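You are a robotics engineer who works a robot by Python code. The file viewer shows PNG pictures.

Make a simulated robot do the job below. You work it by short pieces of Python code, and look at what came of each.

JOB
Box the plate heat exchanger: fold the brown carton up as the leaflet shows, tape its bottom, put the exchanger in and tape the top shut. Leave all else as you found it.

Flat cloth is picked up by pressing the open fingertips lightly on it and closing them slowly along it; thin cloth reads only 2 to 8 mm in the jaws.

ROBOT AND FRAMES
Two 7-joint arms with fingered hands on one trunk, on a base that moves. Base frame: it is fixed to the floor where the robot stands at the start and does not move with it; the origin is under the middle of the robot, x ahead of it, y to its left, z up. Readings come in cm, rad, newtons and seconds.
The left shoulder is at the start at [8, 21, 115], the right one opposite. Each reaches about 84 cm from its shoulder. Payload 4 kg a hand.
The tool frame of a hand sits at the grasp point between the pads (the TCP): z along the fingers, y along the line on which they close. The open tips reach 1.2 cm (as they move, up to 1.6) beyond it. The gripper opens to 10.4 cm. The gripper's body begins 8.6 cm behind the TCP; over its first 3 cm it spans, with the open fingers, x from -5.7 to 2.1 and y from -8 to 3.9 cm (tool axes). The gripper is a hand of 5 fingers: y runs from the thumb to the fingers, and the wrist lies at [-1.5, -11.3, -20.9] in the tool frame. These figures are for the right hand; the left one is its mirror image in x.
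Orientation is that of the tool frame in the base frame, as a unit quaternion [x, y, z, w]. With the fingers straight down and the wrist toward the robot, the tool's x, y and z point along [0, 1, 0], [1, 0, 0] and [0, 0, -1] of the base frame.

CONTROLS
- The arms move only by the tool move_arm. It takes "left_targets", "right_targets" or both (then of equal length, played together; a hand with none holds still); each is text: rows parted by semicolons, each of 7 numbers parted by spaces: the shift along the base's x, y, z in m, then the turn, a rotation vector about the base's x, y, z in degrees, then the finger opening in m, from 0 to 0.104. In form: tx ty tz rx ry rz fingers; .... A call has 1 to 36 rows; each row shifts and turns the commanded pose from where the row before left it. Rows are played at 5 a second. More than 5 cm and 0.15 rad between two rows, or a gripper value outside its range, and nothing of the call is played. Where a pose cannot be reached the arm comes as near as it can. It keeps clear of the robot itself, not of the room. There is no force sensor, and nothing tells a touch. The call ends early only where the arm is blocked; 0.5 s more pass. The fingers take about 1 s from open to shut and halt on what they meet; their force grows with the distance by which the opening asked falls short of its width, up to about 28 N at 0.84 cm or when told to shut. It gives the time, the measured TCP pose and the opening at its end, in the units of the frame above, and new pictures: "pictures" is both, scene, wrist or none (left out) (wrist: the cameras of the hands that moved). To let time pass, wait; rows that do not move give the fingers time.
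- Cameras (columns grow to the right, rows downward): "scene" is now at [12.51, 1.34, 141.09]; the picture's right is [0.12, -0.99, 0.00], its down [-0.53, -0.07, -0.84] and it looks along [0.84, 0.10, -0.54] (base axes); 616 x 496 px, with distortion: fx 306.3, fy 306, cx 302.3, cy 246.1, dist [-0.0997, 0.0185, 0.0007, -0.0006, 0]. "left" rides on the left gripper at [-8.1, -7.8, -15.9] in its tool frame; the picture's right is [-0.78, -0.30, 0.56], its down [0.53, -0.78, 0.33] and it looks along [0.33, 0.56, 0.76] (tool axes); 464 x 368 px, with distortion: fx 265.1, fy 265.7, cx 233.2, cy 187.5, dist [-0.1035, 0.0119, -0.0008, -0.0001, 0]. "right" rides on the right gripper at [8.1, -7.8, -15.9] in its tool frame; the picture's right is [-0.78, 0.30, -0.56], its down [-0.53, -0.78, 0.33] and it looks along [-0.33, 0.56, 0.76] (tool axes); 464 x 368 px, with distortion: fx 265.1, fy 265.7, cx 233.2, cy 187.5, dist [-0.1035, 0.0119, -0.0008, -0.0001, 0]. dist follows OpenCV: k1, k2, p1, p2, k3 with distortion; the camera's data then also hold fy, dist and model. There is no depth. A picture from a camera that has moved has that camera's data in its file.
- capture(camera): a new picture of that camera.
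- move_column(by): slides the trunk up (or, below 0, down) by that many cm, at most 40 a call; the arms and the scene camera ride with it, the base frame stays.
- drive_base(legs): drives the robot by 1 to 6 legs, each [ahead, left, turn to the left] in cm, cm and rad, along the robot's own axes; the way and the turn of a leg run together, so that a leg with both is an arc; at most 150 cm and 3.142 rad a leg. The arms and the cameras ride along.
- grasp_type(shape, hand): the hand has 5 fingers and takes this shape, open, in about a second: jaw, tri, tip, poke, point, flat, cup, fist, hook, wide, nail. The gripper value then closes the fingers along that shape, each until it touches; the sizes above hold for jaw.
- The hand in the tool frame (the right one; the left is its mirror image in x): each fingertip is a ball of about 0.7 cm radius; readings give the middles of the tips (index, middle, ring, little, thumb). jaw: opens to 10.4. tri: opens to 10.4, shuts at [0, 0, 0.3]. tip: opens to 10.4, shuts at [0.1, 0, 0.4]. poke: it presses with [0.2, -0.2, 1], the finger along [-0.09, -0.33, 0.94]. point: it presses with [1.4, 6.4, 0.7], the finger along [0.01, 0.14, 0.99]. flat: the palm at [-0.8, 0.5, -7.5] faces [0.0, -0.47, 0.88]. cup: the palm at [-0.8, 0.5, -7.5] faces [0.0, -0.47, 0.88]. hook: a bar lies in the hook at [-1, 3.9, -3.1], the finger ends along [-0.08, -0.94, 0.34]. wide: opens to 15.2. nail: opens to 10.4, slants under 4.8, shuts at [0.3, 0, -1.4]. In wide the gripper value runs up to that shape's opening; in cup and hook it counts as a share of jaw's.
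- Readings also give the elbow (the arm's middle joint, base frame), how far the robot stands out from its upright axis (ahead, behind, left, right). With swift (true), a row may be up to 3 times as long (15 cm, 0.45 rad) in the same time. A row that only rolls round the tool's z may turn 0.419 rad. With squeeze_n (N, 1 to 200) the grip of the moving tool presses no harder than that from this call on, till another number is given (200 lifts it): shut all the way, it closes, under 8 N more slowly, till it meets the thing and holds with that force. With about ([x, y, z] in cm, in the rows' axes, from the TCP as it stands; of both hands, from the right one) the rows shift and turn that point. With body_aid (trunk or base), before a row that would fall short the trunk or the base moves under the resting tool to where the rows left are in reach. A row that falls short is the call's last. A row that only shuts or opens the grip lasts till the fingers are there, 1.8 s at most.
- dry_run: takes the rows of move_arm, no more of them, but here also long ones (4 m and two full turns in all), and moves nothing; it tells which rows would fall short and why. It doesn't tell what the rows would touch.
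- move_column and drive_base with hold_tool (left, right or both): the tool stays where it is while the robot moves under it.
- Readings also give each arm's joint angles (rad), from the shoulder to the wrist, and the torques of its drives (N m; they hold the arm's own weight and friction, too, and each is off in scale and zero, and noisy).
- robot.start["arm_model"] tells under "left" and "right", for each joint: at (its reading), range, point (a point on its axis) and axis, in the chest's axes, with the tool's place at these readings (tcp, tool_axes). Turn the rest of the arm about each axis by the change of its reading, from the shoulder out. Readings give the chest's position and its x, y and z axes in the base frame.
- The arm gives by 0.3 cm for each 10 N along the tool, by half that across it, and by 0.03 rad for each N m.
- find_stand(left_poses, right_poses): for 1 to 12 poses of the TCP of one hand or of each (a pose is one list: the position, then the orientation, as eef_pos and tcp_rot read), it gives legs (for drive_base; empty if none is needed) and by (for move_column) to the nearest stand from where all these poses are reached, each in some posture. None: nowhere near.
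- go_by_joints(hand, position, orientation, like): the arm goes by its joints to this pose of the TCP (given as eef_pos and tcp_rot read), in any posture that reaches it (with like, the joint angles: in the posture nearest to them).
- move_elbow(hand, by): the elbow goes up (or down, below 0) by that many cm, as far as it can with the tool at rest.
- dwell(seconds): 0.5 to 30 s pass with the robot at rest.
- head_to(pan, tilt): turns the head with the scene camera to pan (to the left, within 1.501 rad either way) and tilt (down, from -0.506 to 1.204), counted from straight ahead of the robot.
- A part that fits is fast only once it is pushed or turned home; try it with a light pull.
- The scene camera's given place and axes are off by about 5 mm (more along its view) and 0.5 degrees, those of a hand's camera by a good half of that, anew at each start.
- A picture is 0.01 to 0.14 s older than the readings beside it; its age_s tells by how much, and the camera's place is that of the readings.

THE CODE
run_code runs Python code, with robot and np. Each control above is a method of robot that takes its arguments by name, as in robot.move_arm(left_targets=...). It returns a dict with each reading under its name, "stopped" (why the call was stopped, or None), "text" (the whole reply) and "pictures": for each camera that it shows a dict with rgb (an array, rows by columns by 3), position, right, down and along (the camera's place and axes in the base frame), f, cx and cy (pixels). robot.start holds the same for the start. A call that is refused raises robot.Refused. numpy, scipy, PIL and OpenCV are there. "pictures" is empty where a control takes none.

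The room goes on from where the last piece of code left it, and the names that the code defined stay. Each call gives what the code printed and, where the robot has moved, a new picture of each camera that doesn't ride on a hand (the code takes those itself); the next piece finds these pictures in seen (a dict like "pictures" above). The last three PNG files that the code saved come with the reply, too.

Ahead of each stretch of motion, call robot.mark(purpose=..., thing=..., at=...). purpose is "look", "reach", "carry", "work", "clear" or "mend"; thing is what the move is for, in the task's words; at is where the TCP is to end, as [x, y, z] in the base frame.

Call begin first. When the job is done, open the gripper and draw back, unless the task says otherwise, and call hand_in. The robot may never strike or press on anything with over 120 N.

Request:
begin()

```text
The code runs in /workdir/runs/start0.
time_s: 0.0
left_eef_pos: [39.09, 41.27, 109.53]
left_tcp_rot: [0.707, 0.707, -0.002, -0.001]
left_width: 10.37
left_shape: jaw
left_fingertips: [[-0.6, 5.81, 0.34], [1.1, 5.87, 0.47], [2.8, 5.98, 0.03], [4.3, 5.77, -1.95], [-0.05, -5.89, 0.22]]
left_joint angles: [1.295, 1.258, -0.515, 1.843, 1.237, -2.014, 0.143]
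left_joint torques: [-0.47, 12.65, 1.49, 0.86, -0.06, 0.94, 0.06]
left_elbow: [15.06, 47.89, 103.96]
right_eef_pos: [57.05, -2.33, 100.12]
right_tcp_rot: [0.707, 0.707, -0.001, 0.0]
right_width: 10.36
right_shape: jaw
right_fingertips: [[0.61, 5.78, 0.33], [-1.1, 5.98, 0.4], [-2.76, 5.82, -0.01], [-4.32, 5.65, -1.91], [0.05, -5.92, 0.19]]
right_joint angles: [-0.649, 1.007, 0.326, 1.484, -0.511, -1.778, 0.098]
right_joint torques: [-0.51, 13.66, -0.9, 4.1, -0.16, 0.91, 0.07]
right_elbow: [27.01, -5.82, 97.3]
trunk travel left (down, up): [-52.5, 31.5]
robot x, y, heading: [0.04, -0.16, -0.001]
stands out: [64.6, 27.0, 54.8, 29.9]
chest position: [0.25, 0.17, 114.99]
chest axes: [[1.0, 0.0, -0.0024], [0.0, 1.0, -0.0016], [0.0024, 0.0016, 1.0]]
head pan, tilt: [0.12, 0.562]
at 0 s; pictures: scene
```

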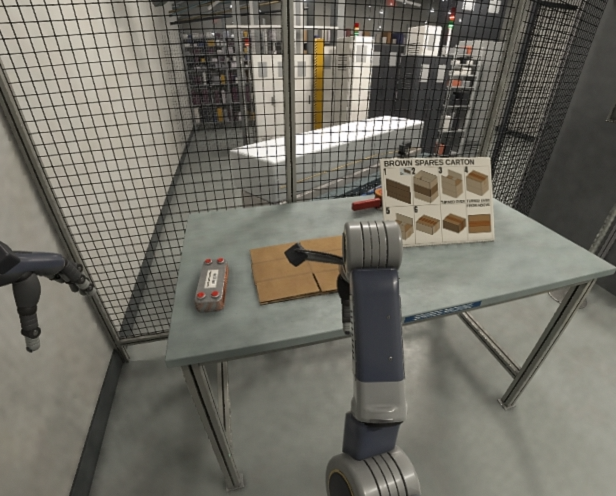

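```python
import numpy as np, cv2, json
from PIL import Image
print(robot.start.keys())
for k,v in robot.start.items():
    if k not in ('pictures','text'): print(k, v)
print([m for m in dir(robot) if not m.startswith('_')])
def save(p,name,scale=2,crop=None):
    im=Image.fromarray(p['rgb'])
    if crop: im=im.crop(crop)
    im=im.resize((int(im.width*scale),int(im.height*scale)),Image.LANCZOS)
    im.save(name)
r=robot.capture(camera='scene'); ps=r['pictures']['scene']
print({k:v for k,v in ps.items() if k!='rgb'})
save(ps,'s.png',6,(340,140,520,260))
r=robot.capture(camera='right'); pr=r['pictures']['right']; save(pr,'r.png',2)
r=robot.capture(camera='left'); pl=r['pictures']['left']; save(pl,'l.png',2)
```

```text
dict_keys(['stopped', 'text', 'time_s', 'left_eef_pos', 'left_tcp_rot', 'left_width', 'left_shape', 'left_fingertips', 'left_joint angles', 'left_joint torques', 'left_elbow', 'right_eef_pos', 'right_tcp_rot', 'right_width', 'right_shape', 'right_fingertips', 'right_joint angles', 'right_joint torques', 'right_elbow', 'trunk travel left (down, up)', 'robot x, y, heading', 'stands out', 'chest position', 'chest axes', 'head pan, tilt', 'pictures', 'arm_model'])
stopped None
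time_s 0.0
left_eef_pos [39.09, 41.27, 109.53]
left_tcp_rot [0.707, 0.707, -0.002, -0.001]
left_width 10.37
left_shape jaw
left_fingertips [[-0.6, 5.81, 0.34], [1.1, 5.87, 0.47], [2.8, 5.98, 0.03], [4.3, 5.77, -1.95], [-0.05, -5.89, 0.22]]
left_joint angles [1.295, 1.258, -0.515, 1.843, 1.237, -2.014, 0.143]
left_joint torques [-0.47, 12.65, 1.49, 0.86, -0.06, 0.94, 0.06]
left_elbow [15.06, 47.89, 103.96]
right_eef_pos [57.05, -2.33, 100.12]
right_tcp_rot [0.707, 0.707, -0.001, 0.0]
right_width 10.36
right_shape jaw
right_fingertips [[0.61, 5.78, 0.33], [-1.1, 5.98, 0.4], [-2.76, 5.82, -0.01], [-4.32, 5.65, -1.91], [0.05, -5.92, 0.19]]
right_joint angles [-0.649, 1.007, 0.326, 1.484, -0.511, -1.778, 0.098]
right_joint torques [-0.51, 13.66, -0.9, 4.1, -0.16, 0.91, 0.07]
right_elbow [27.01, -5.82, 97.3]
trunk travel left (down, up) [-52.5, 31.5]
robot x, y, heading [0.04, -0.16, -0.001]
stands out [64.6, 27.0, 54.8, 29.9]
chest position [0.25, 0.17, 114.99]
chest axes [[1.0, 0.0, -0.0024], [0.0, 1.0, -0.0016], [0.0024, 0.0016, 1.0]]
head pan, tilt [0.12, 0.562]
arm_model {'left': {'at': [1.29538, 1.25908, -0.51452, 1.84342, 1.23657, -2.01324, 0.14224], 'range': [[-1.8675, 1.8675], [-1.15192, 2.16421], [-2.56563, 2.56563], [0.03491, 2.56563], [-2.86234, 2.86234], [-2.00713, 2.00713], [-3.00197, 3.00197]], 'point': [[7.71, 20.8, 7.06], [7.73, 20.81, 0.06], [10.06, 29.06, -2.68], [14.42, 48.06, -10.73], [17.99, 44.99, -2.13], [27.26, 42.35, 15.85], [31.49, 42.35, 10.27]], 'axis': [[-0.0024, -0.0016, 1.0], [0.9623, -0.2719, 0.0018], [-0.2595, -0.9165, 0.3046], [0.7978, -0.3812, -0.4672], [-0.4543, 0.1295, -0.8814], [-0.1128, -0.9898, -0.0873], [-0.6041, -0.0014, 0.7969]], 'slides': [False, False, False, False, False, False, False], 'tcp': [38.66, 40.88, -5.05], 'tool_axes': [[-0.0002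, 1.0, 0.0016], [1.0, 0.0002, 0.0028], [0.0028, 0.0016, -1.0]]}, 'right': {'at': [-0.64961, 1.00723, 0.32568, 1.48405, -0.51121, -1.77849, 0.09844], 'range': [[-1.8675, 1.8675], [-1.15192, 2.16421], [-2.56563, 2.56563], [0.03491, 2.56563], [-2.86234, 2.86234], [-2.00713, 2.00713], [-3.00197, 3.00197]], 'point': [[7.71, -21.2, 6.99], [7.73, -21.19, -0.01], [13.8, -16.58, -4.79], [26.77, -5.92, -17.57], [31.78, -6.03, -9.14], [45.06, -4.11, 6.23], [49.29, -4.09, 0.66]], 'axis': [[0.0024, 0.0016, -1.0], [0.6049, -0.7963, 0.0001], [0.6744, 0.5122, -0.5318], [0.4376, -0.8574, -0.2708], [0.6509, 0.0943, 0.7533], [0.0782, -0.9953, 0.057], [0.6048, 0.0019, -0.7964]], 'slides': [False, False, False, False, False, False, False], 'tcp': [56.48, -2.56, -14.65], 'tool_axes': [[0.0001, 1.0, 0.0024], [1.0, -0.0001, 0.0037], [0.0037, 0.0024, -1.0]]}}
['Refused', 'start']
{'position': array([ 12.51,   1.34, 141.09]), 'right': array([ 0.1207, -0.9927,  0.0013]), 'down': array([-0.5313, -0.0658, -0.8446]), 'along': array([ 0.8385,  0.1013, -0.5353]), 'f': 306.3, 'cx': 302.3, 'cy': 246.1, 'fy': 306.0, 'dist': array([-0.0997,  0.0185,  0.0007, -0.0006,  0.    ]), 'model': 'radial', 'age_s': 0.069}
at 0 s; pictures: s.png, r.png, l.png
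```

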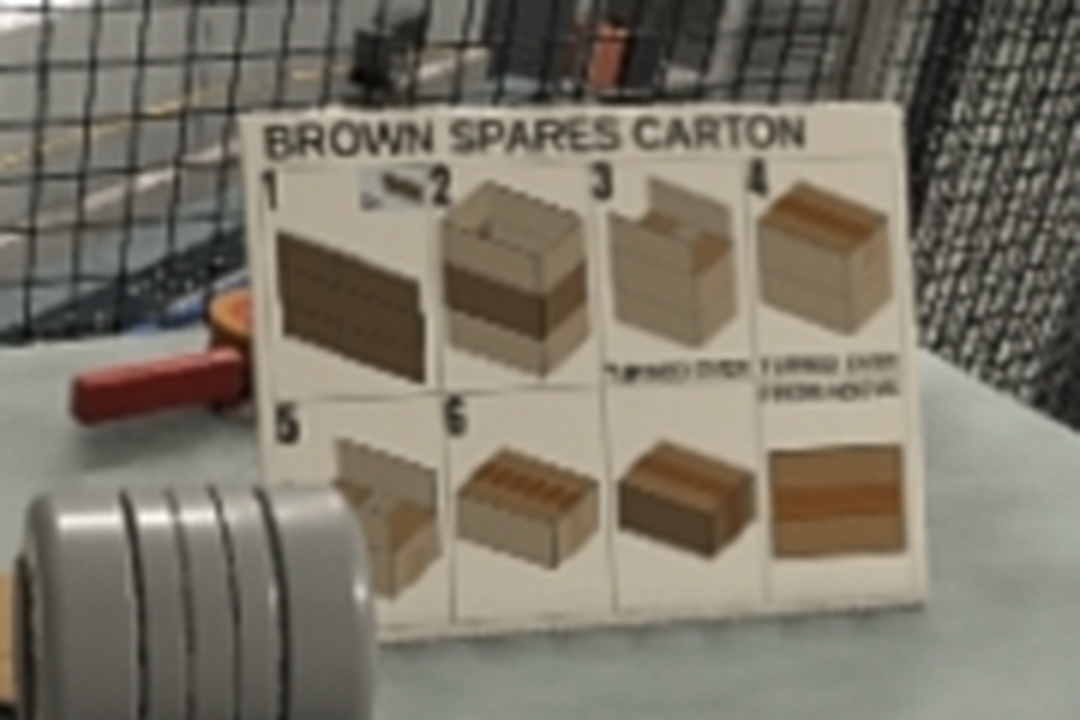

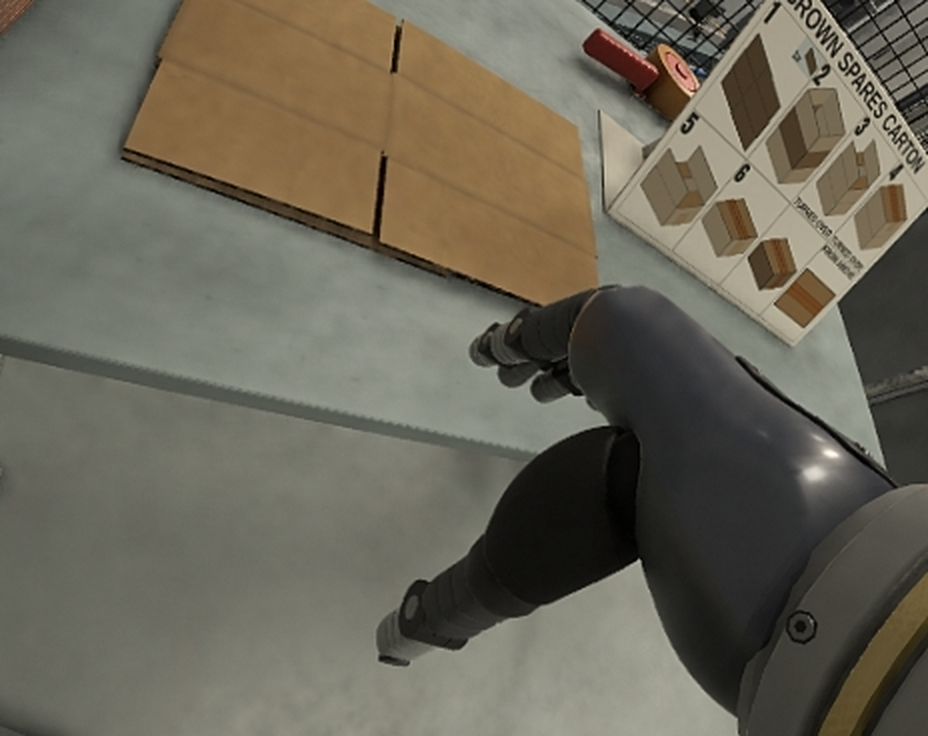

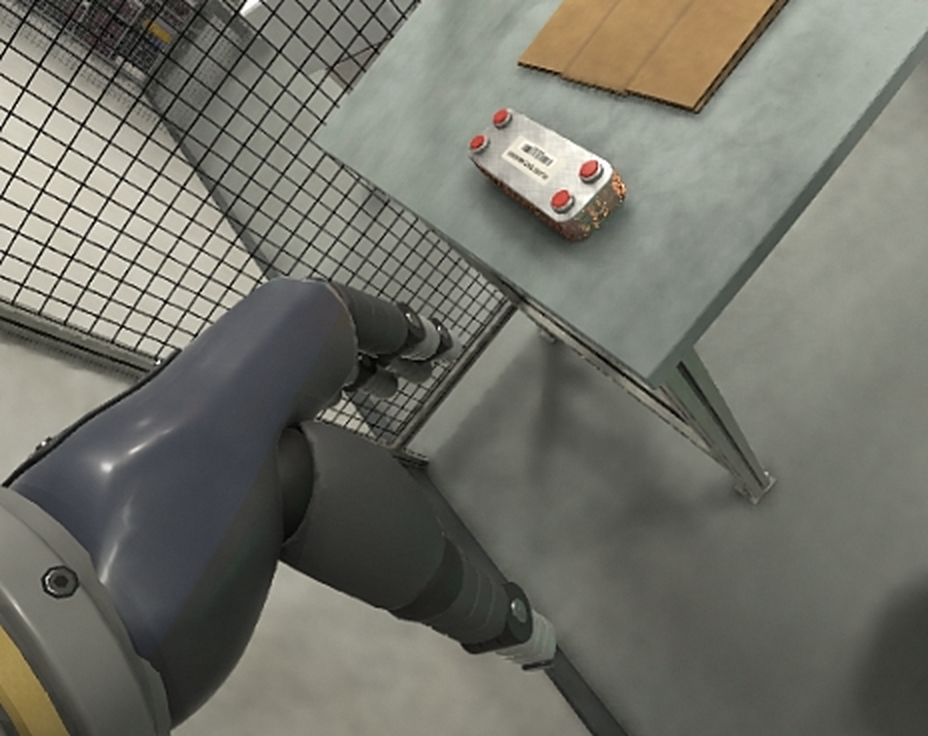

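```python
from scipy.spatial.transform import Rotation as R
from scipy.optimize import least_squares
def Kmat(p): return np.array([[p['f'],0,p['cx']],[0,p.get('fy',p['f']),p['cy']],[0,0,1]])
def Rcam(p): return np.stack([p['right'],p['down'],p['along']],1)
def ray(p,u,v):
    x=cv2.undistortPointsIter(np.array([[[u,v]]],float),Kmat(p),np.array(p['dist'],float),None,None,(cv2.TERM_CRITERIA_COUNT|cv2.TERM_CRITERIA_EPS,100,1e-9))[0,0]
    d=Rcam(p)@np.array([x[0],x[1],1.]); return np.array(p['position'],float),d/np.linalg.norm(d)
def onz(p,u,v,z):
    o,d=ray(p,u,v); return o+d*(z-o[2])/d[2]
def onplane(p,u,v,p0,n):
    o,d=ray(p,u,v); n=np.array(n,float); return o+d*((np.array(p0)-o)@n)/(d@n)
def proj(p,X):
    X=np.atleast_2d(np.array(X,float)); c=(X-p['position'])@Rcam(p)
    uv,_=cv2.projectPoints(c.reshape(-1,1,3),np.zeros(3),np.zeros(3),Kmat(p),np.array(p['dist'],float)); return uv.reshape(-1,2)
def tri(*obs):
    A=np.zeros((3,3));b=np.zeros(3);rs=[]
    for p,u,v in obs:
        o,d=ray(p,u,v);M=np.eye(3)-np.outer(d,d);A+=M;b+=M@o;rs.append((o,M))
    X=np.linalg.solve(A,b); return X.round(2),[round(float(np.linalg.norm(M@(X-o))),2) for o,M in rs]
def zoom(p,name,crop,scale,grid=10):
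    from PIL import ImageDraw
    im=Image.fromarray(p['rgb']).crop(crop); im=im.resize((int(im.width*scale),int(im.height*scale)),Image.BICUBIC)
    d=ImageDraw.Draw(im)
    if grid:
        for u in range(-(-crop[0]//grid)*grid,crop[2],grid):
            x=(u-crop[0]+.5)*scale; d.line([(x,0),(x,8)],fill=(255,255,0)); d.text((x+2,8),str(u),fill=(255,255,0))
        for v in range(-(-crop[1]//grid)*grid,crop[3],grid):
            y=(v-crop[1]+.5)*scale; d.line([(0,y),(8,y)],fill=(255,255,0)); d.text((10,y-4),str(v),fill=(255,255,0))
        for u in range(-(-crop[0]//grid)*grid,crop[2],grid):
            for v in range(-(-crop[1]//grid)*grid,crop[3],grid):
                x=(u-crop[0]+.5)*scale;y=(v-crop[1]+.5)*scale; d.ellipse([x-1,y-1,x+1,y+1],fill=(0,255,255))
    im.save(name)
ps0,pr0,pl0=ps,pr,pl
zoom(ps,'s.png',(160,190,400,370),5,20)
zoom(pr,'r.png',(40,0,320,170),4,20)
zoom(pr,'r2.png',(280,0,464,180),6,20)
```

```text
at 0 s; pictures: s.png, r.png, r2.png
```

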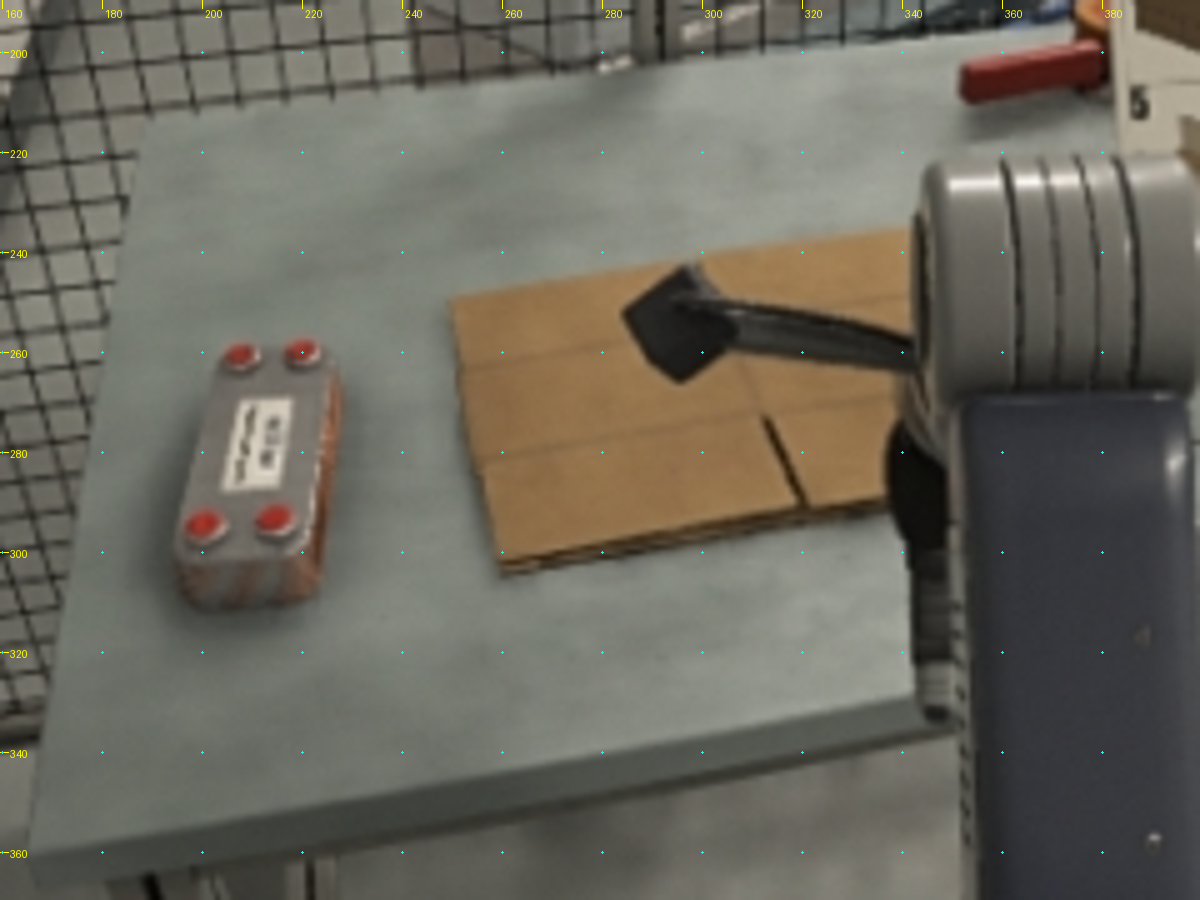

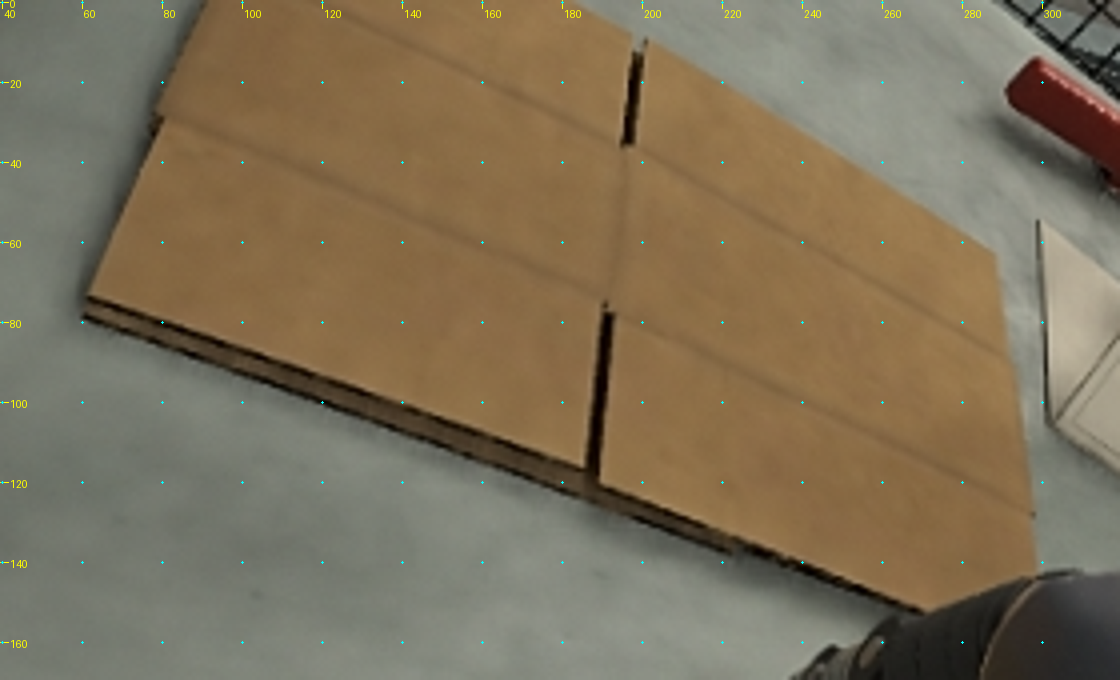

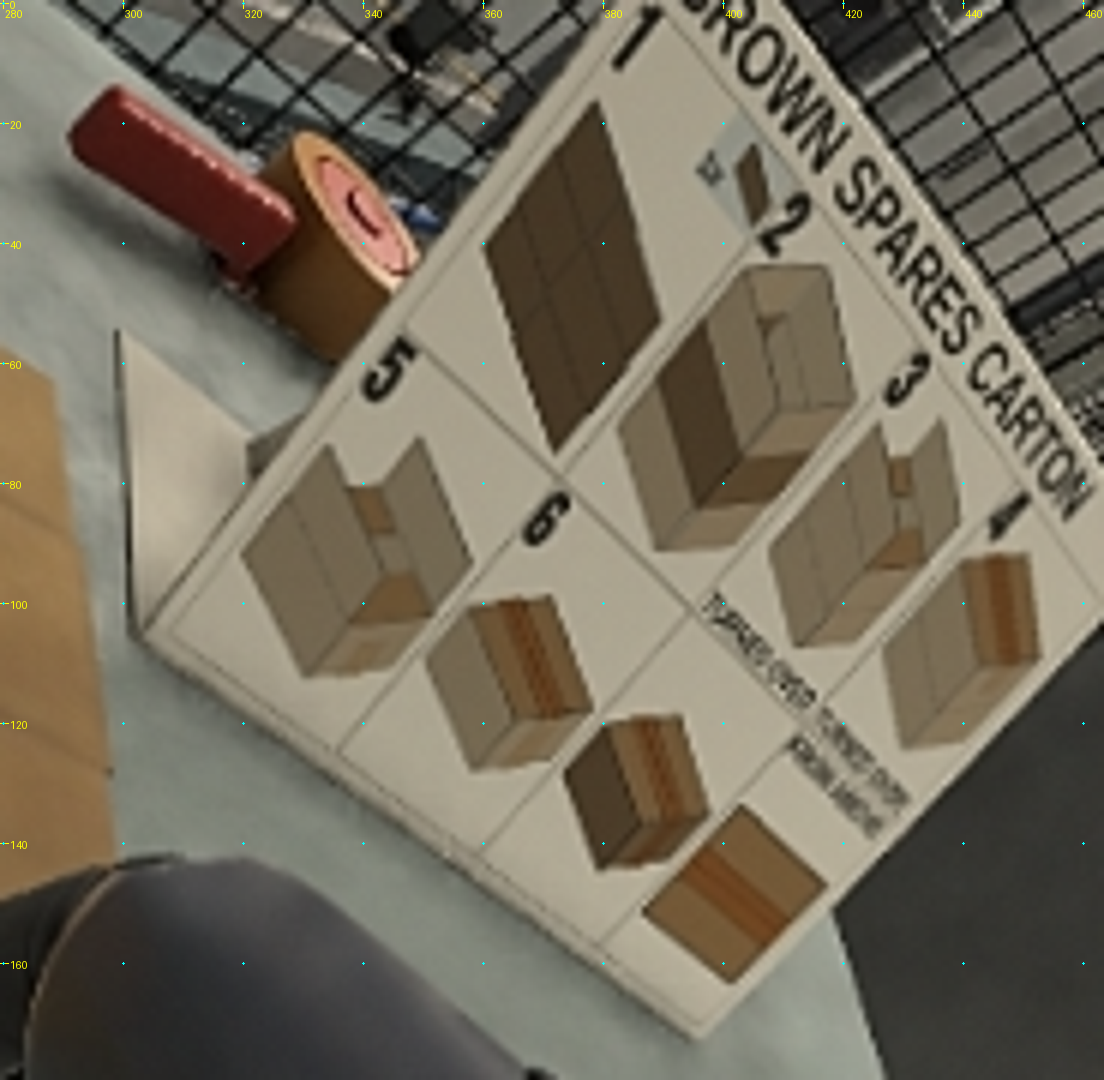

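```python
zoom(pl,'l.png',(220,0,420,130),6,20)
zoom(ps,'s.png',(380,160,620,330),5,20)
zoom(pl,'l2.png',(140,0,464,260),3.5,20)
print('carton near-left top', tri((ps,259.5,301.5),(pr,61.5,73.5)))
print('carton slot near', tri((ps,313,273),(pr,191,77)))
print('handle end', tri((ps,352.5,206),(pr,294.5,19)))
```

```text
carton near-left top (array([70.66, 19.61, 85.73]), [0.1, 0.1])
carton slot near (array([83.1 ,  6.69, 87.08]), [0.06, 0.06])
handle end (array([128.28,  -5.48,  88.09]), [0.19, 0.19])
at 0 s; pictures: l.png, s.png, l2.png
```

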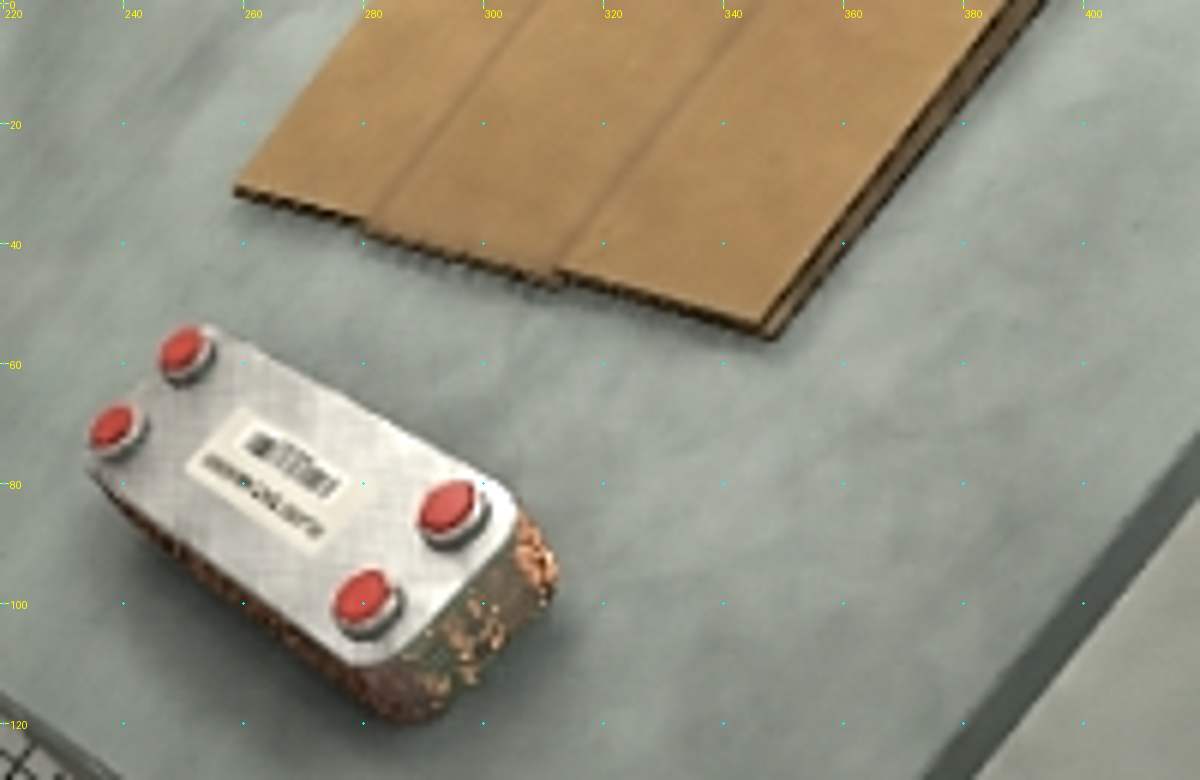

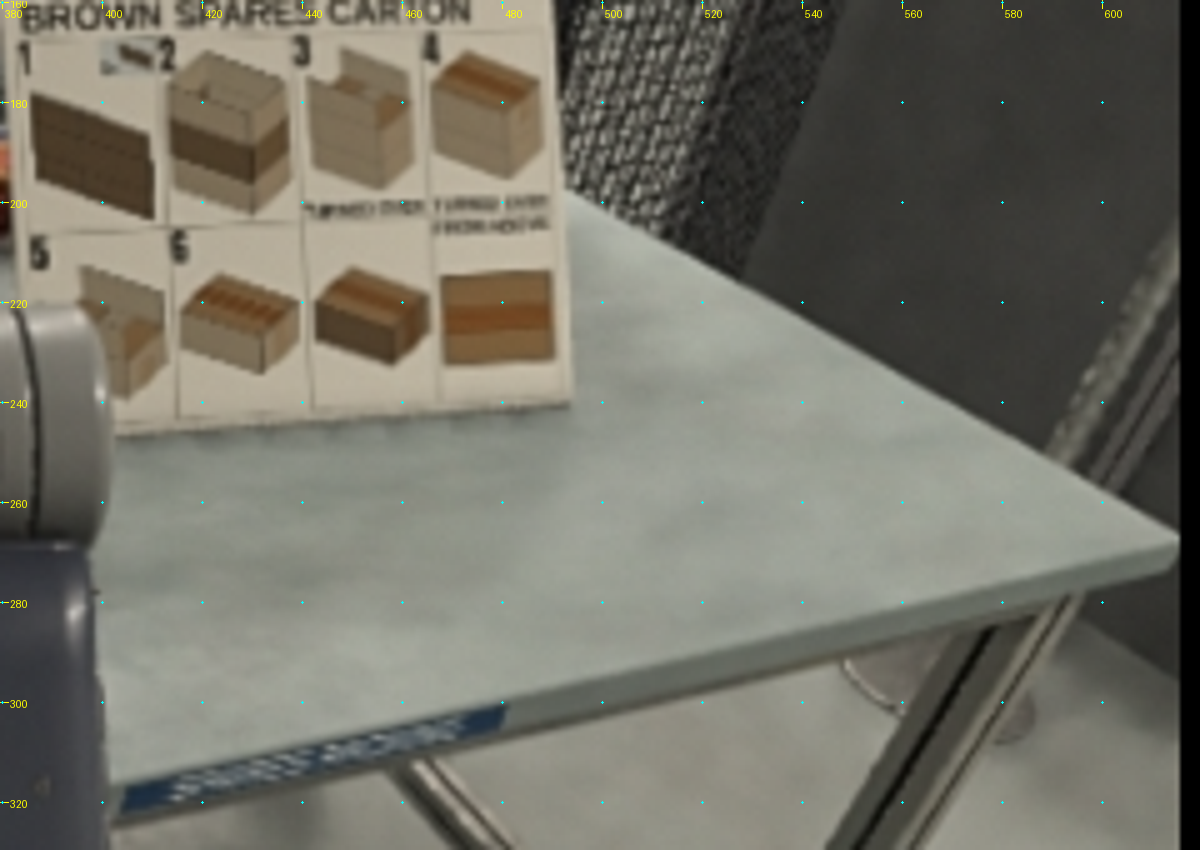

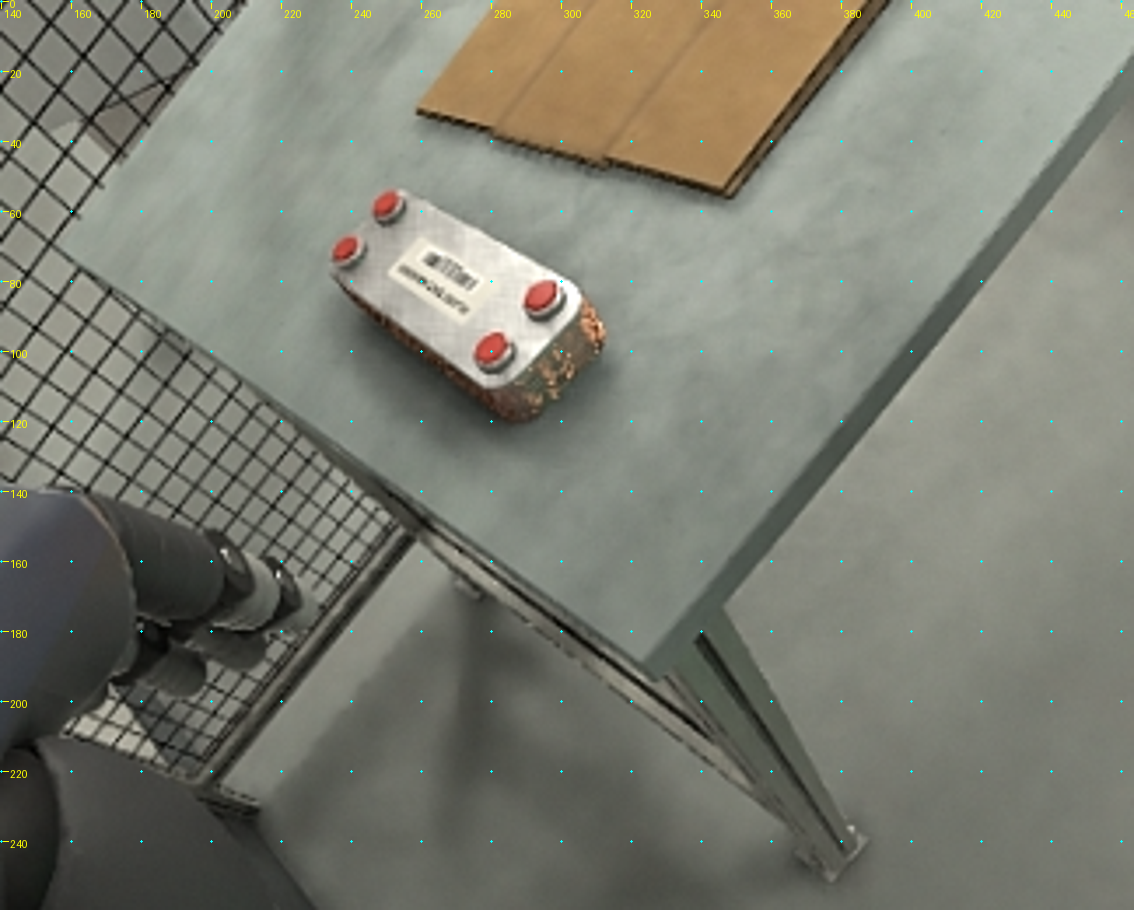

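```python
np.set_printoptions(precision=2,suppress=True,linewidth=160)
print('carton near-left top', tri((ps,259.5,301.5),(pr,61.5,73.5),(pl,346,53)))
print('carton near-left bot', tri((ps,260,304.5),(pr,60.5,79),(pl,348,56)))
print('carton far-left top', tri((ps,249,249),(pl,258.5,30.5)))
print('table near-left', tri((ps,165,361),(pl,323.5,189)))
print('table far-left', tri((ps,188,214),(pl,157,68)))
for a,b in [((207.5,260.5),(238.5,70.5)),((220,259.7),(250,57.5)),((200,294),(280,99)),((214.3,293),(294,84.3))]:
    print('cap',tri((ps,*a),(pl,*b)))
print('leaflet br',tri((ps,493.5,240.5),(pr,396.5,172)))
zt=85
for n,p,u,v in [('tnl',ps,165,361),('tfl',ps,188,214),('tnr',ps,614.5,267),('t edge',ps,340,329),('t far',ps,340,198),('t right',ps,493,198),('leaflet bl',pr,302,105),('leaflet base',pr,299,54.5),('leaflet br',pr,396.5,172)]:
    print(n,onz(p,u,v,zt))
for n,u,v,z in [('nl',61.5,73.5,86),('crease l',78.5,28,86),('slot near',189,120,87),('slot near in',191,77,87),('slot far in',196,36,87),('slot far',199,9,87),('fr',288,63,86),('cr far',291.5,90,86),('cr near',297.5,128,86),('lower slot',222,137,85.3)]:
    print(n,onz(pr,u,v,z))
```

```text
carton near-left top (array([70.12, 19.33, 86.46]), [0.18, 0.14, 0.14])
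carton near-left bot (array([69.89, 19.23, 85.69]), [0.19, 0.11, 0.18])
carton far-left top (array([93.61, 28.67, 87.05]), [0.19, 0.19])
table near-left (array([50.07, 36.09, 85.05]), [0.14, 0.14])
table far-left (array([113.58,  59.  ,  88.51]), [0.43, 0.43])
cap (array([81.22, 37.45, 90.41]), [0.26, 0.26])
cap (array([82.09, 33.94, 90.42]), [0.28, 0.28])
cap (array([66.92, 33.79, 90.27]), [0.18, 0.18])
cap (array([67.84, 30.35, 90.2 ]), [0.16, 0.16])
leaflet br (array([110.5 , -56.04,  86.33]), [0.01, 0.01])
tnl [49.95 36.13 85.  ]
tfl [119.39  62.26  85.  ]
tnr [100.39 -95.19  85.  ]
t edge [64.39 -1.59 85.  ]
t far [143.37  -0.2   85.  ]
t right [154.92 -74.29  85.  ]
leaflet bl [102.58 -16.63  85.  ]
leaflet base [120.74 -11.9   85.  ]
leaflet br [113.22 -58.8   85.  ]
nl [70.41 19.39 86.  ]
crease l [78.26 22.67 86.  ]
slot near [75.66  3.37 87.  ]
slot near in [83.25  6.64 87.  ]
slot far in [92.7  10.14 87.  ]
slot far [100.29  13.04  87.  ]
fr [110.69  -9.1   86.  ]
cr far [102.51 -12.15  86.  ]
cr near [ 93.01 -16.14  86.  ]
lower slot [78.52 -2.61 85.3 ]
at 0 s; pictures: none, as the robot has not moved
```

```python
TH=np.radians(21.0); T0=np.array([50.0,36.1,0])
RT=R.from_euler('z',TH).as_matrix()
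def W(p): return T0+RT@np.array(p,float)      # table -> base
def Tb(p): return RT.T@(np.array(p,float)-T0)  # base -> table
DOWN=np.array([[0,1,0],[1,0,0],[0,0,-1.]]).T
def quat(M): return R.from_matrix(M).as_quat()
def pose(pt,Mt): return list(map(float,W(pt)))+list(map(float,quat(RT@Mt)))
for u in (40,50,55,60,65,70,75,80):
    try:
        r=robot.find_stand(right_poses=[pose([u,-70,90],DOWN)])
        print(u,r['text'])
    except Exception as e: print(u,e)
```

```text
40 legs: [[52.5, 0.0, 0.0]]
by: 0.0
50 legs: [[60.0, 0.0, 0.0]]
by: 0.0
55 legs: [[67.5, -7.5, 0.0]]
by: 0.0
60 legs: [[67.5, -7.5, 0.0]]
by: 0.0
65 legs: [[67.5, -7.5, 0.0], [0.0, 0.0, 0.262]]
by: 0.0
70 legs: [[67.5, -7.5, 0.0], [0.0, 0.0, 0.524]]
by: 0.0
75 legs: [[67.5, -22.5, 0.0], [0.0, 0.0, 1.047]]
by: 0.0
80 legs: [[67.5, -22.5, 0.0], [0.0, 0.0, 1.047]]
by: 0.0
at 0 s; pictures: scene
```

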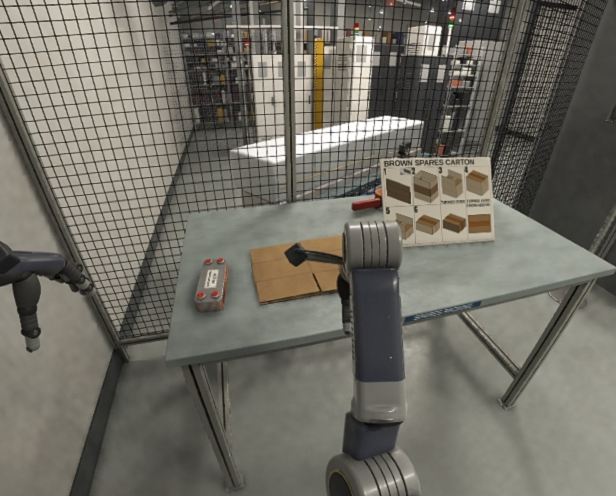

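```python
for n,u,v in [('wall',125,352),('wall',100,420),('wall',78,490),('leg nl',232,488),('leg nr',505,406),('fence',165,338)]:
    print(n,Tb(onz(ps,u,v,0)))
for n,p in [('nl',[70.2,19.35,86]),('fr',[110.7,-9.1,86]),('fl',[93.6,28.7,87]),('leaf bl',[102.6,-16.6,85]),('leaf br',[113,-58.8,85]),('leaf base',[120.7,-11.9,85]),('handle',[128.3,-5.5,88]),('ex',[74.5,33.9,90]),('tnr',[100.4,-95.2,85])]:
    print(n,Tb(p))
print(W([-42,-38,0]))
```

```text
wall [83.05 52.68  0.  ]
wall [42.9  56.37  0.  ]
wall [13.52 57.77  0.  ]
leg nl [ 2.23 -3.14  0.  ]
leg nr [   2.18 -134.33    0.  ]
fence [89.04 30.76  0.  ]
nl [ 12.86 -22.88  86.  ]
fr [ 40.47 -63.95  86.  ]
fl [ 38.05 -22.53  87.  ]
leaf bl [ 30.22 -68.05  85.  ]
leaf br [  24.81 -111.17   85.  ]
leaf base [ 48.8  -70.15  85.  ]
handle [ 58.19 -66.9   88.  ]
ex [ 22.08 -10.83  90.  ]
tnr [  -0.   -140.64   85.  ]
[ 24.41 -14.43   0.  ]
at 0 s; pictures: none, as the robot has not moved
```

```python
def leg_to(cur,goal):
    # cur, goal: x,y,heading
    dth=goal[2]-cur[2]; d=np.array(goal[:2])-np.array(cur[:2])
    a=-(cur[2]+dth/2); c,s=np.cos(a),np.sin(a)
    k=1 if abs(dth)<1e-6 else (dth/2)/np.sin(dth/2)
    return [float(k*(c*d[0]-s*d[1])),float(k*(s*d[0]+c*d[1])),float(dth)]
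g=W([-36,-40,0])
lg=leg_to([0.04,-0.16,-0.001],[g[0],g[1],TH]); print(lg)
robot.mark(purpose='reach',thing='brown carton',at=[float(x) for x in W([21,-42,100])])
st=robot.drive_base(legs=[lg]); print(st['text'])
ps1=st['pictures']['scene']
pr1=robot.capture(camera='right')['pictures']['right']
pl1=robot.capture(camera='left')['pictures']['left']
save(pr1,'r.png',2);save(pl1,'l.png',2);save(ps1,'s.png',2)
```

```text
[27.789319903373755, -19.437734608141096, 0.3675191429188092]
time_s: 2.7
left_eef_pos: [52.08, 38.67, 109.67]
left_tcp_rot: [0.563, 0.826, -0.002, 0.0]
left_width: 10.37
left_shape: jaw
left_fingertips: [[-0.6, 5.81, 0.34], [1.1, 5.87, 0.47], [2.8, 5.98, 0.03], [4.3, 5.77, -1.95], [-0.05, -5.89, 0.22]]
left_joint angles: [1.293, 1.26, -0.515, 1.841, 1.236, -2.014, 0.143]
left_joint torques: [0.17, 12.36, 1.72, 1.16, 0.03, 0.84, 0.01]
left_elbow: [26.69, 36.18, 104.05]
right_eef_pos: [84.54, 4.73, 99.93]
right_tcp_rot: [0.563, 0.826, -0.002, -0.001]
right_width: 10.36
right_shape: jaw
right_fingertips: [[0.61, 5.78, 0.33], [-1.1, 5.98, 0.4], [-2.76, 5.82, -0.01], [-4.32, 5.65, -1.91], [0.05, -5.92, 0.19]]
right_joint angles: [-0.648, 1.009, 0.326, 1.48, -0.511, -1.778, 0.098]
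right_joint torques: [-1.16, 14.09, -1.0, 4.47, -0.22, 0.78, 0.11]
right_elbow: [58.09, -9.2, 97.4]
trunk travel left (down, up): [-52.5, 31.5]
robot x, y, heading: [30.45, -13.99, 0.37]
stands out: [64.7, 27.0, 54.8, 29.9]
chest position: [30.72, -13.77, 114.93]
chest axes: [[0.9308, 0.3654, -0.003], [-0.3654, 0.9308, -0.0013], [0.0023, 0.0023, 1.0]]
head pan, tilt: [0.12, 0.562]
at 3 s; pictures: scene, r.png, l.png, s.png
```

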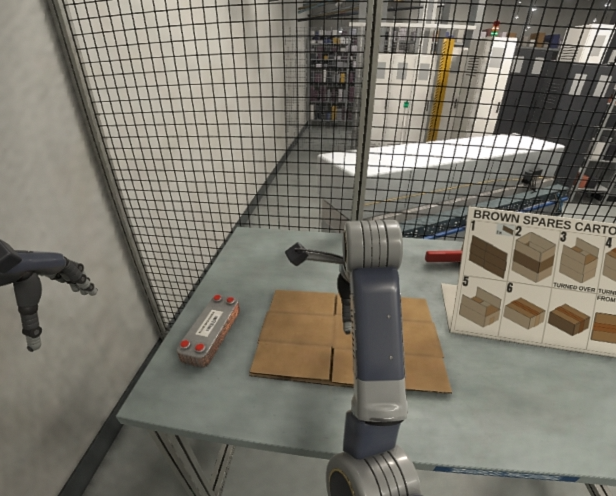

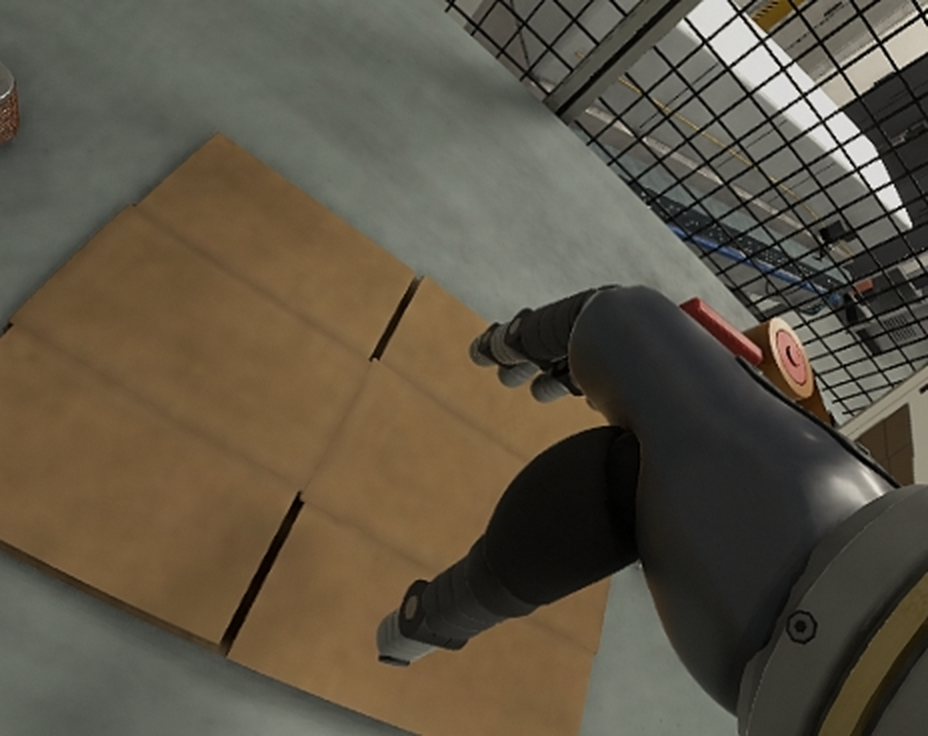

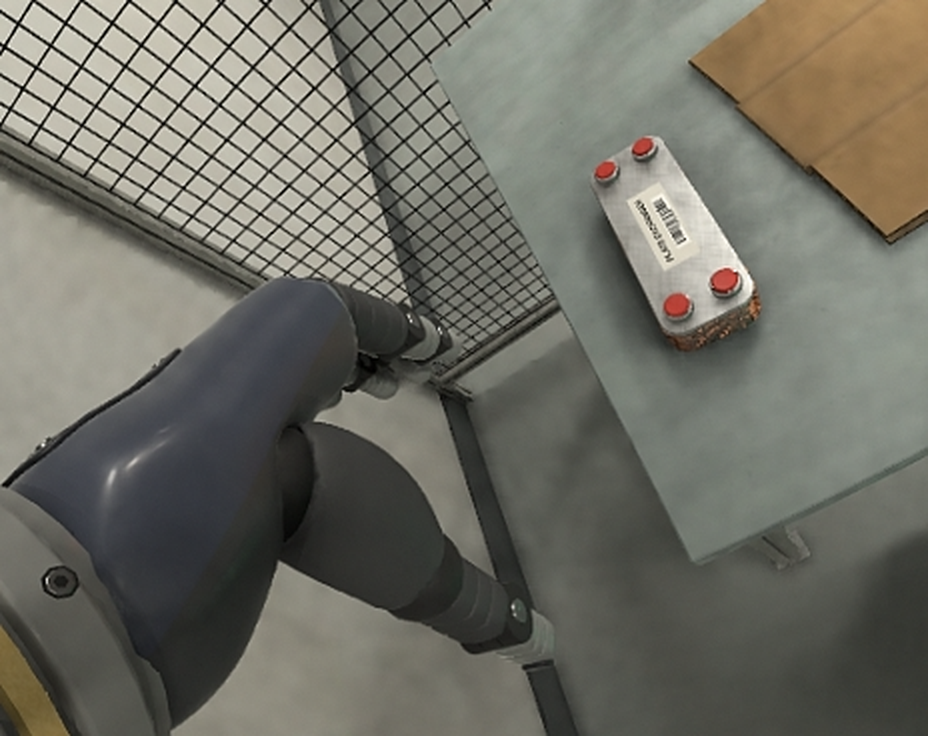

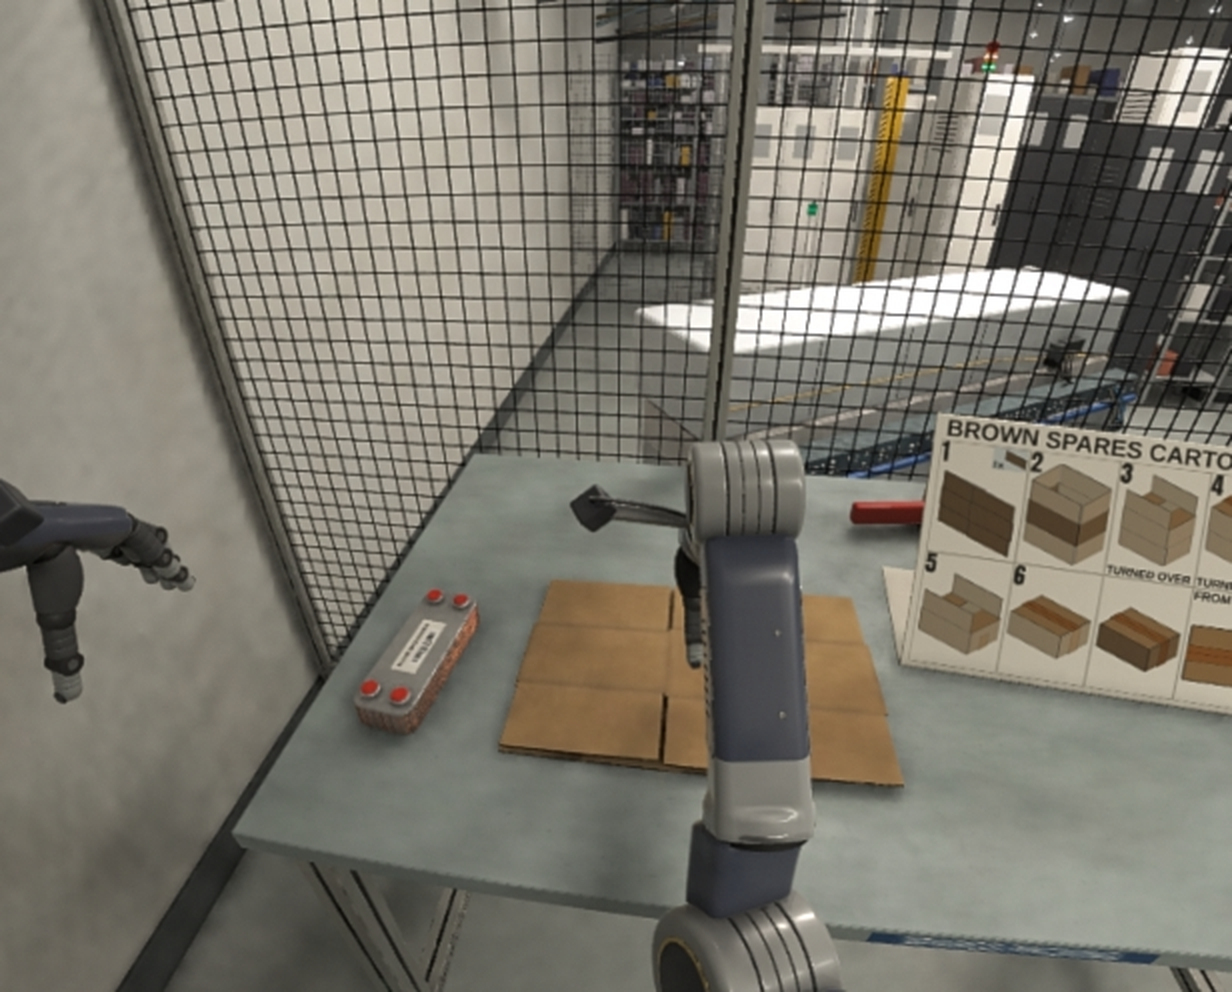

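```python
robot.mark(purpose='look',thing='leaflet and brown carton',at=[float(x) for x in st['right_eef_pos']])
st=robot.head_to(pan=-0.12,tilt=0.85); ps2=st['pictures']['scene']
def avg(cam,n=4):
    ps=[robot.capture(camera=cam)['pictures'][cam] for i in range(n)]
    p=dict(ps[-1]); p['rgb']=np.mean([q['rgb'].astype(float) for q in ps],0).round().astype(np.uint8); return p
ps2=avg('scene')
save(ps2,'s.png',2)
zoom(ps2,'s2.png',(380,85,580,255),6,0)
```

```text
at 4 s; pictures: scene, s.png, s2.png
```

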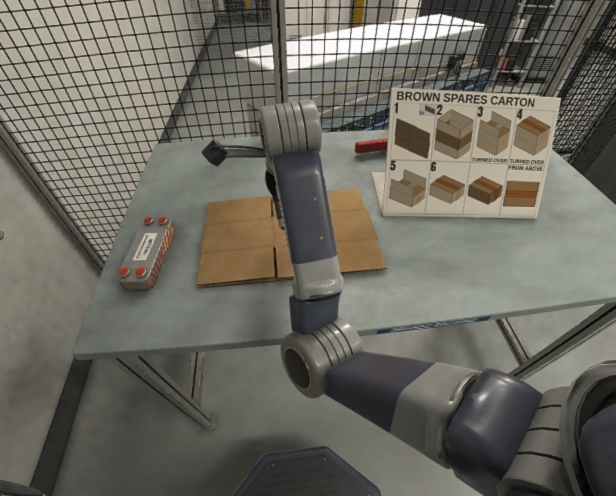

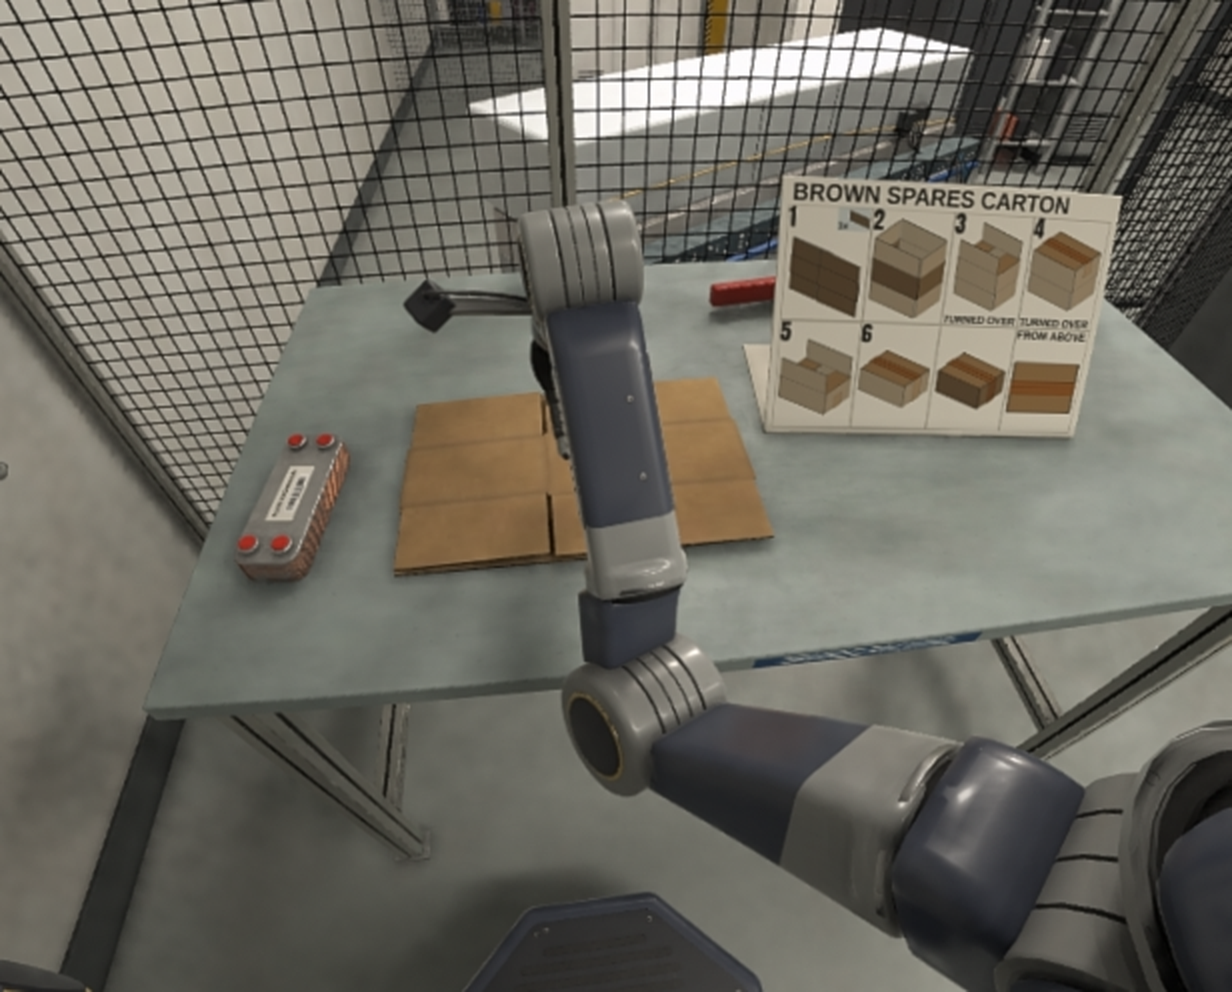

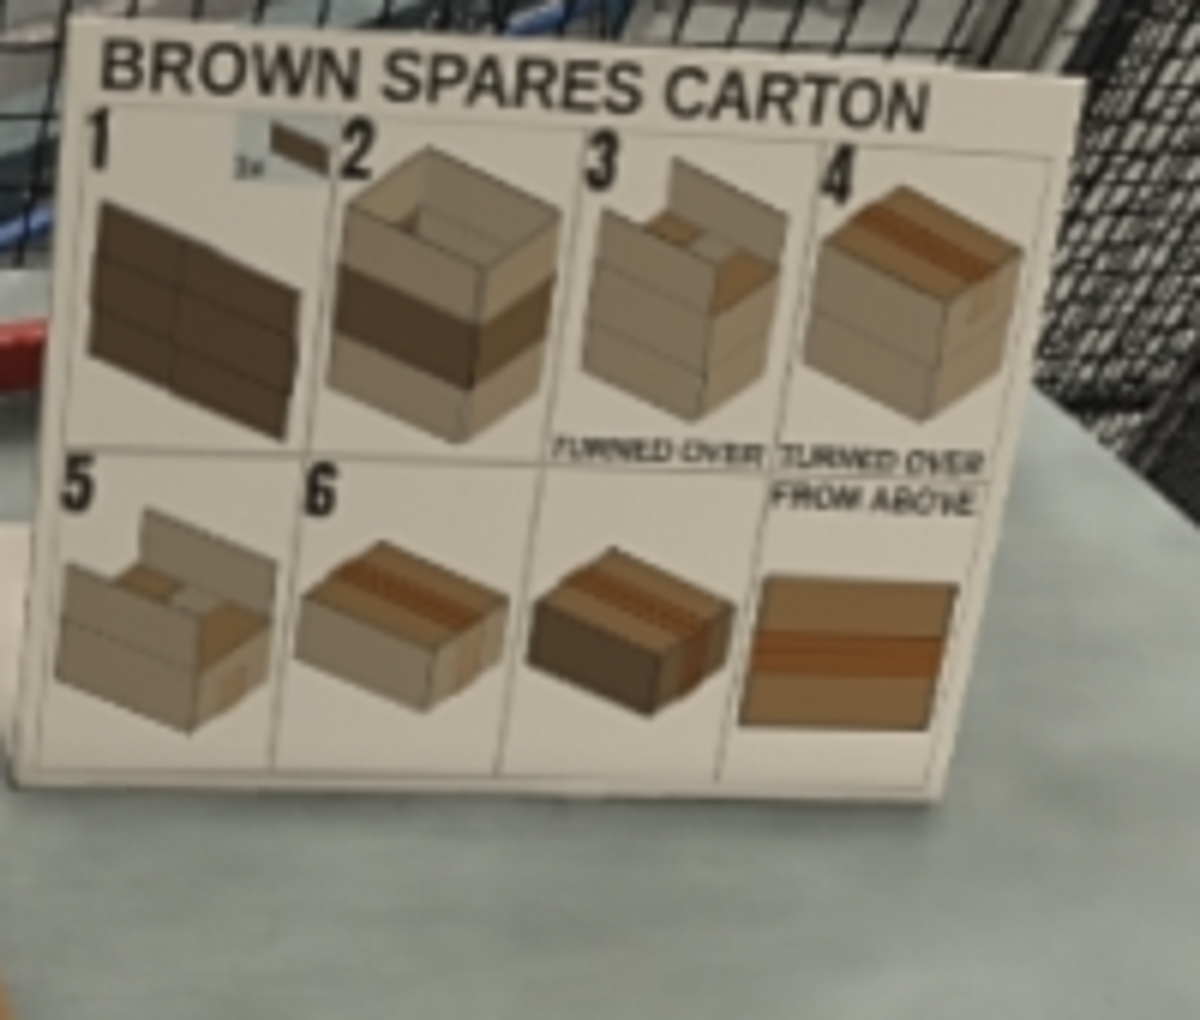

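```python
pr1=avg('right'); pl1=avg('left')
zoom(ps2,'s.png',(185,180,400,300),6,10)
zoom(pr1,'r.png',(0,50,320,368),3.5,20)
zoom(pl1,'l.png',(280,0,464,190),6,10)
```

```text
at 4 s; pictures: s.png, r.png, l.png
```

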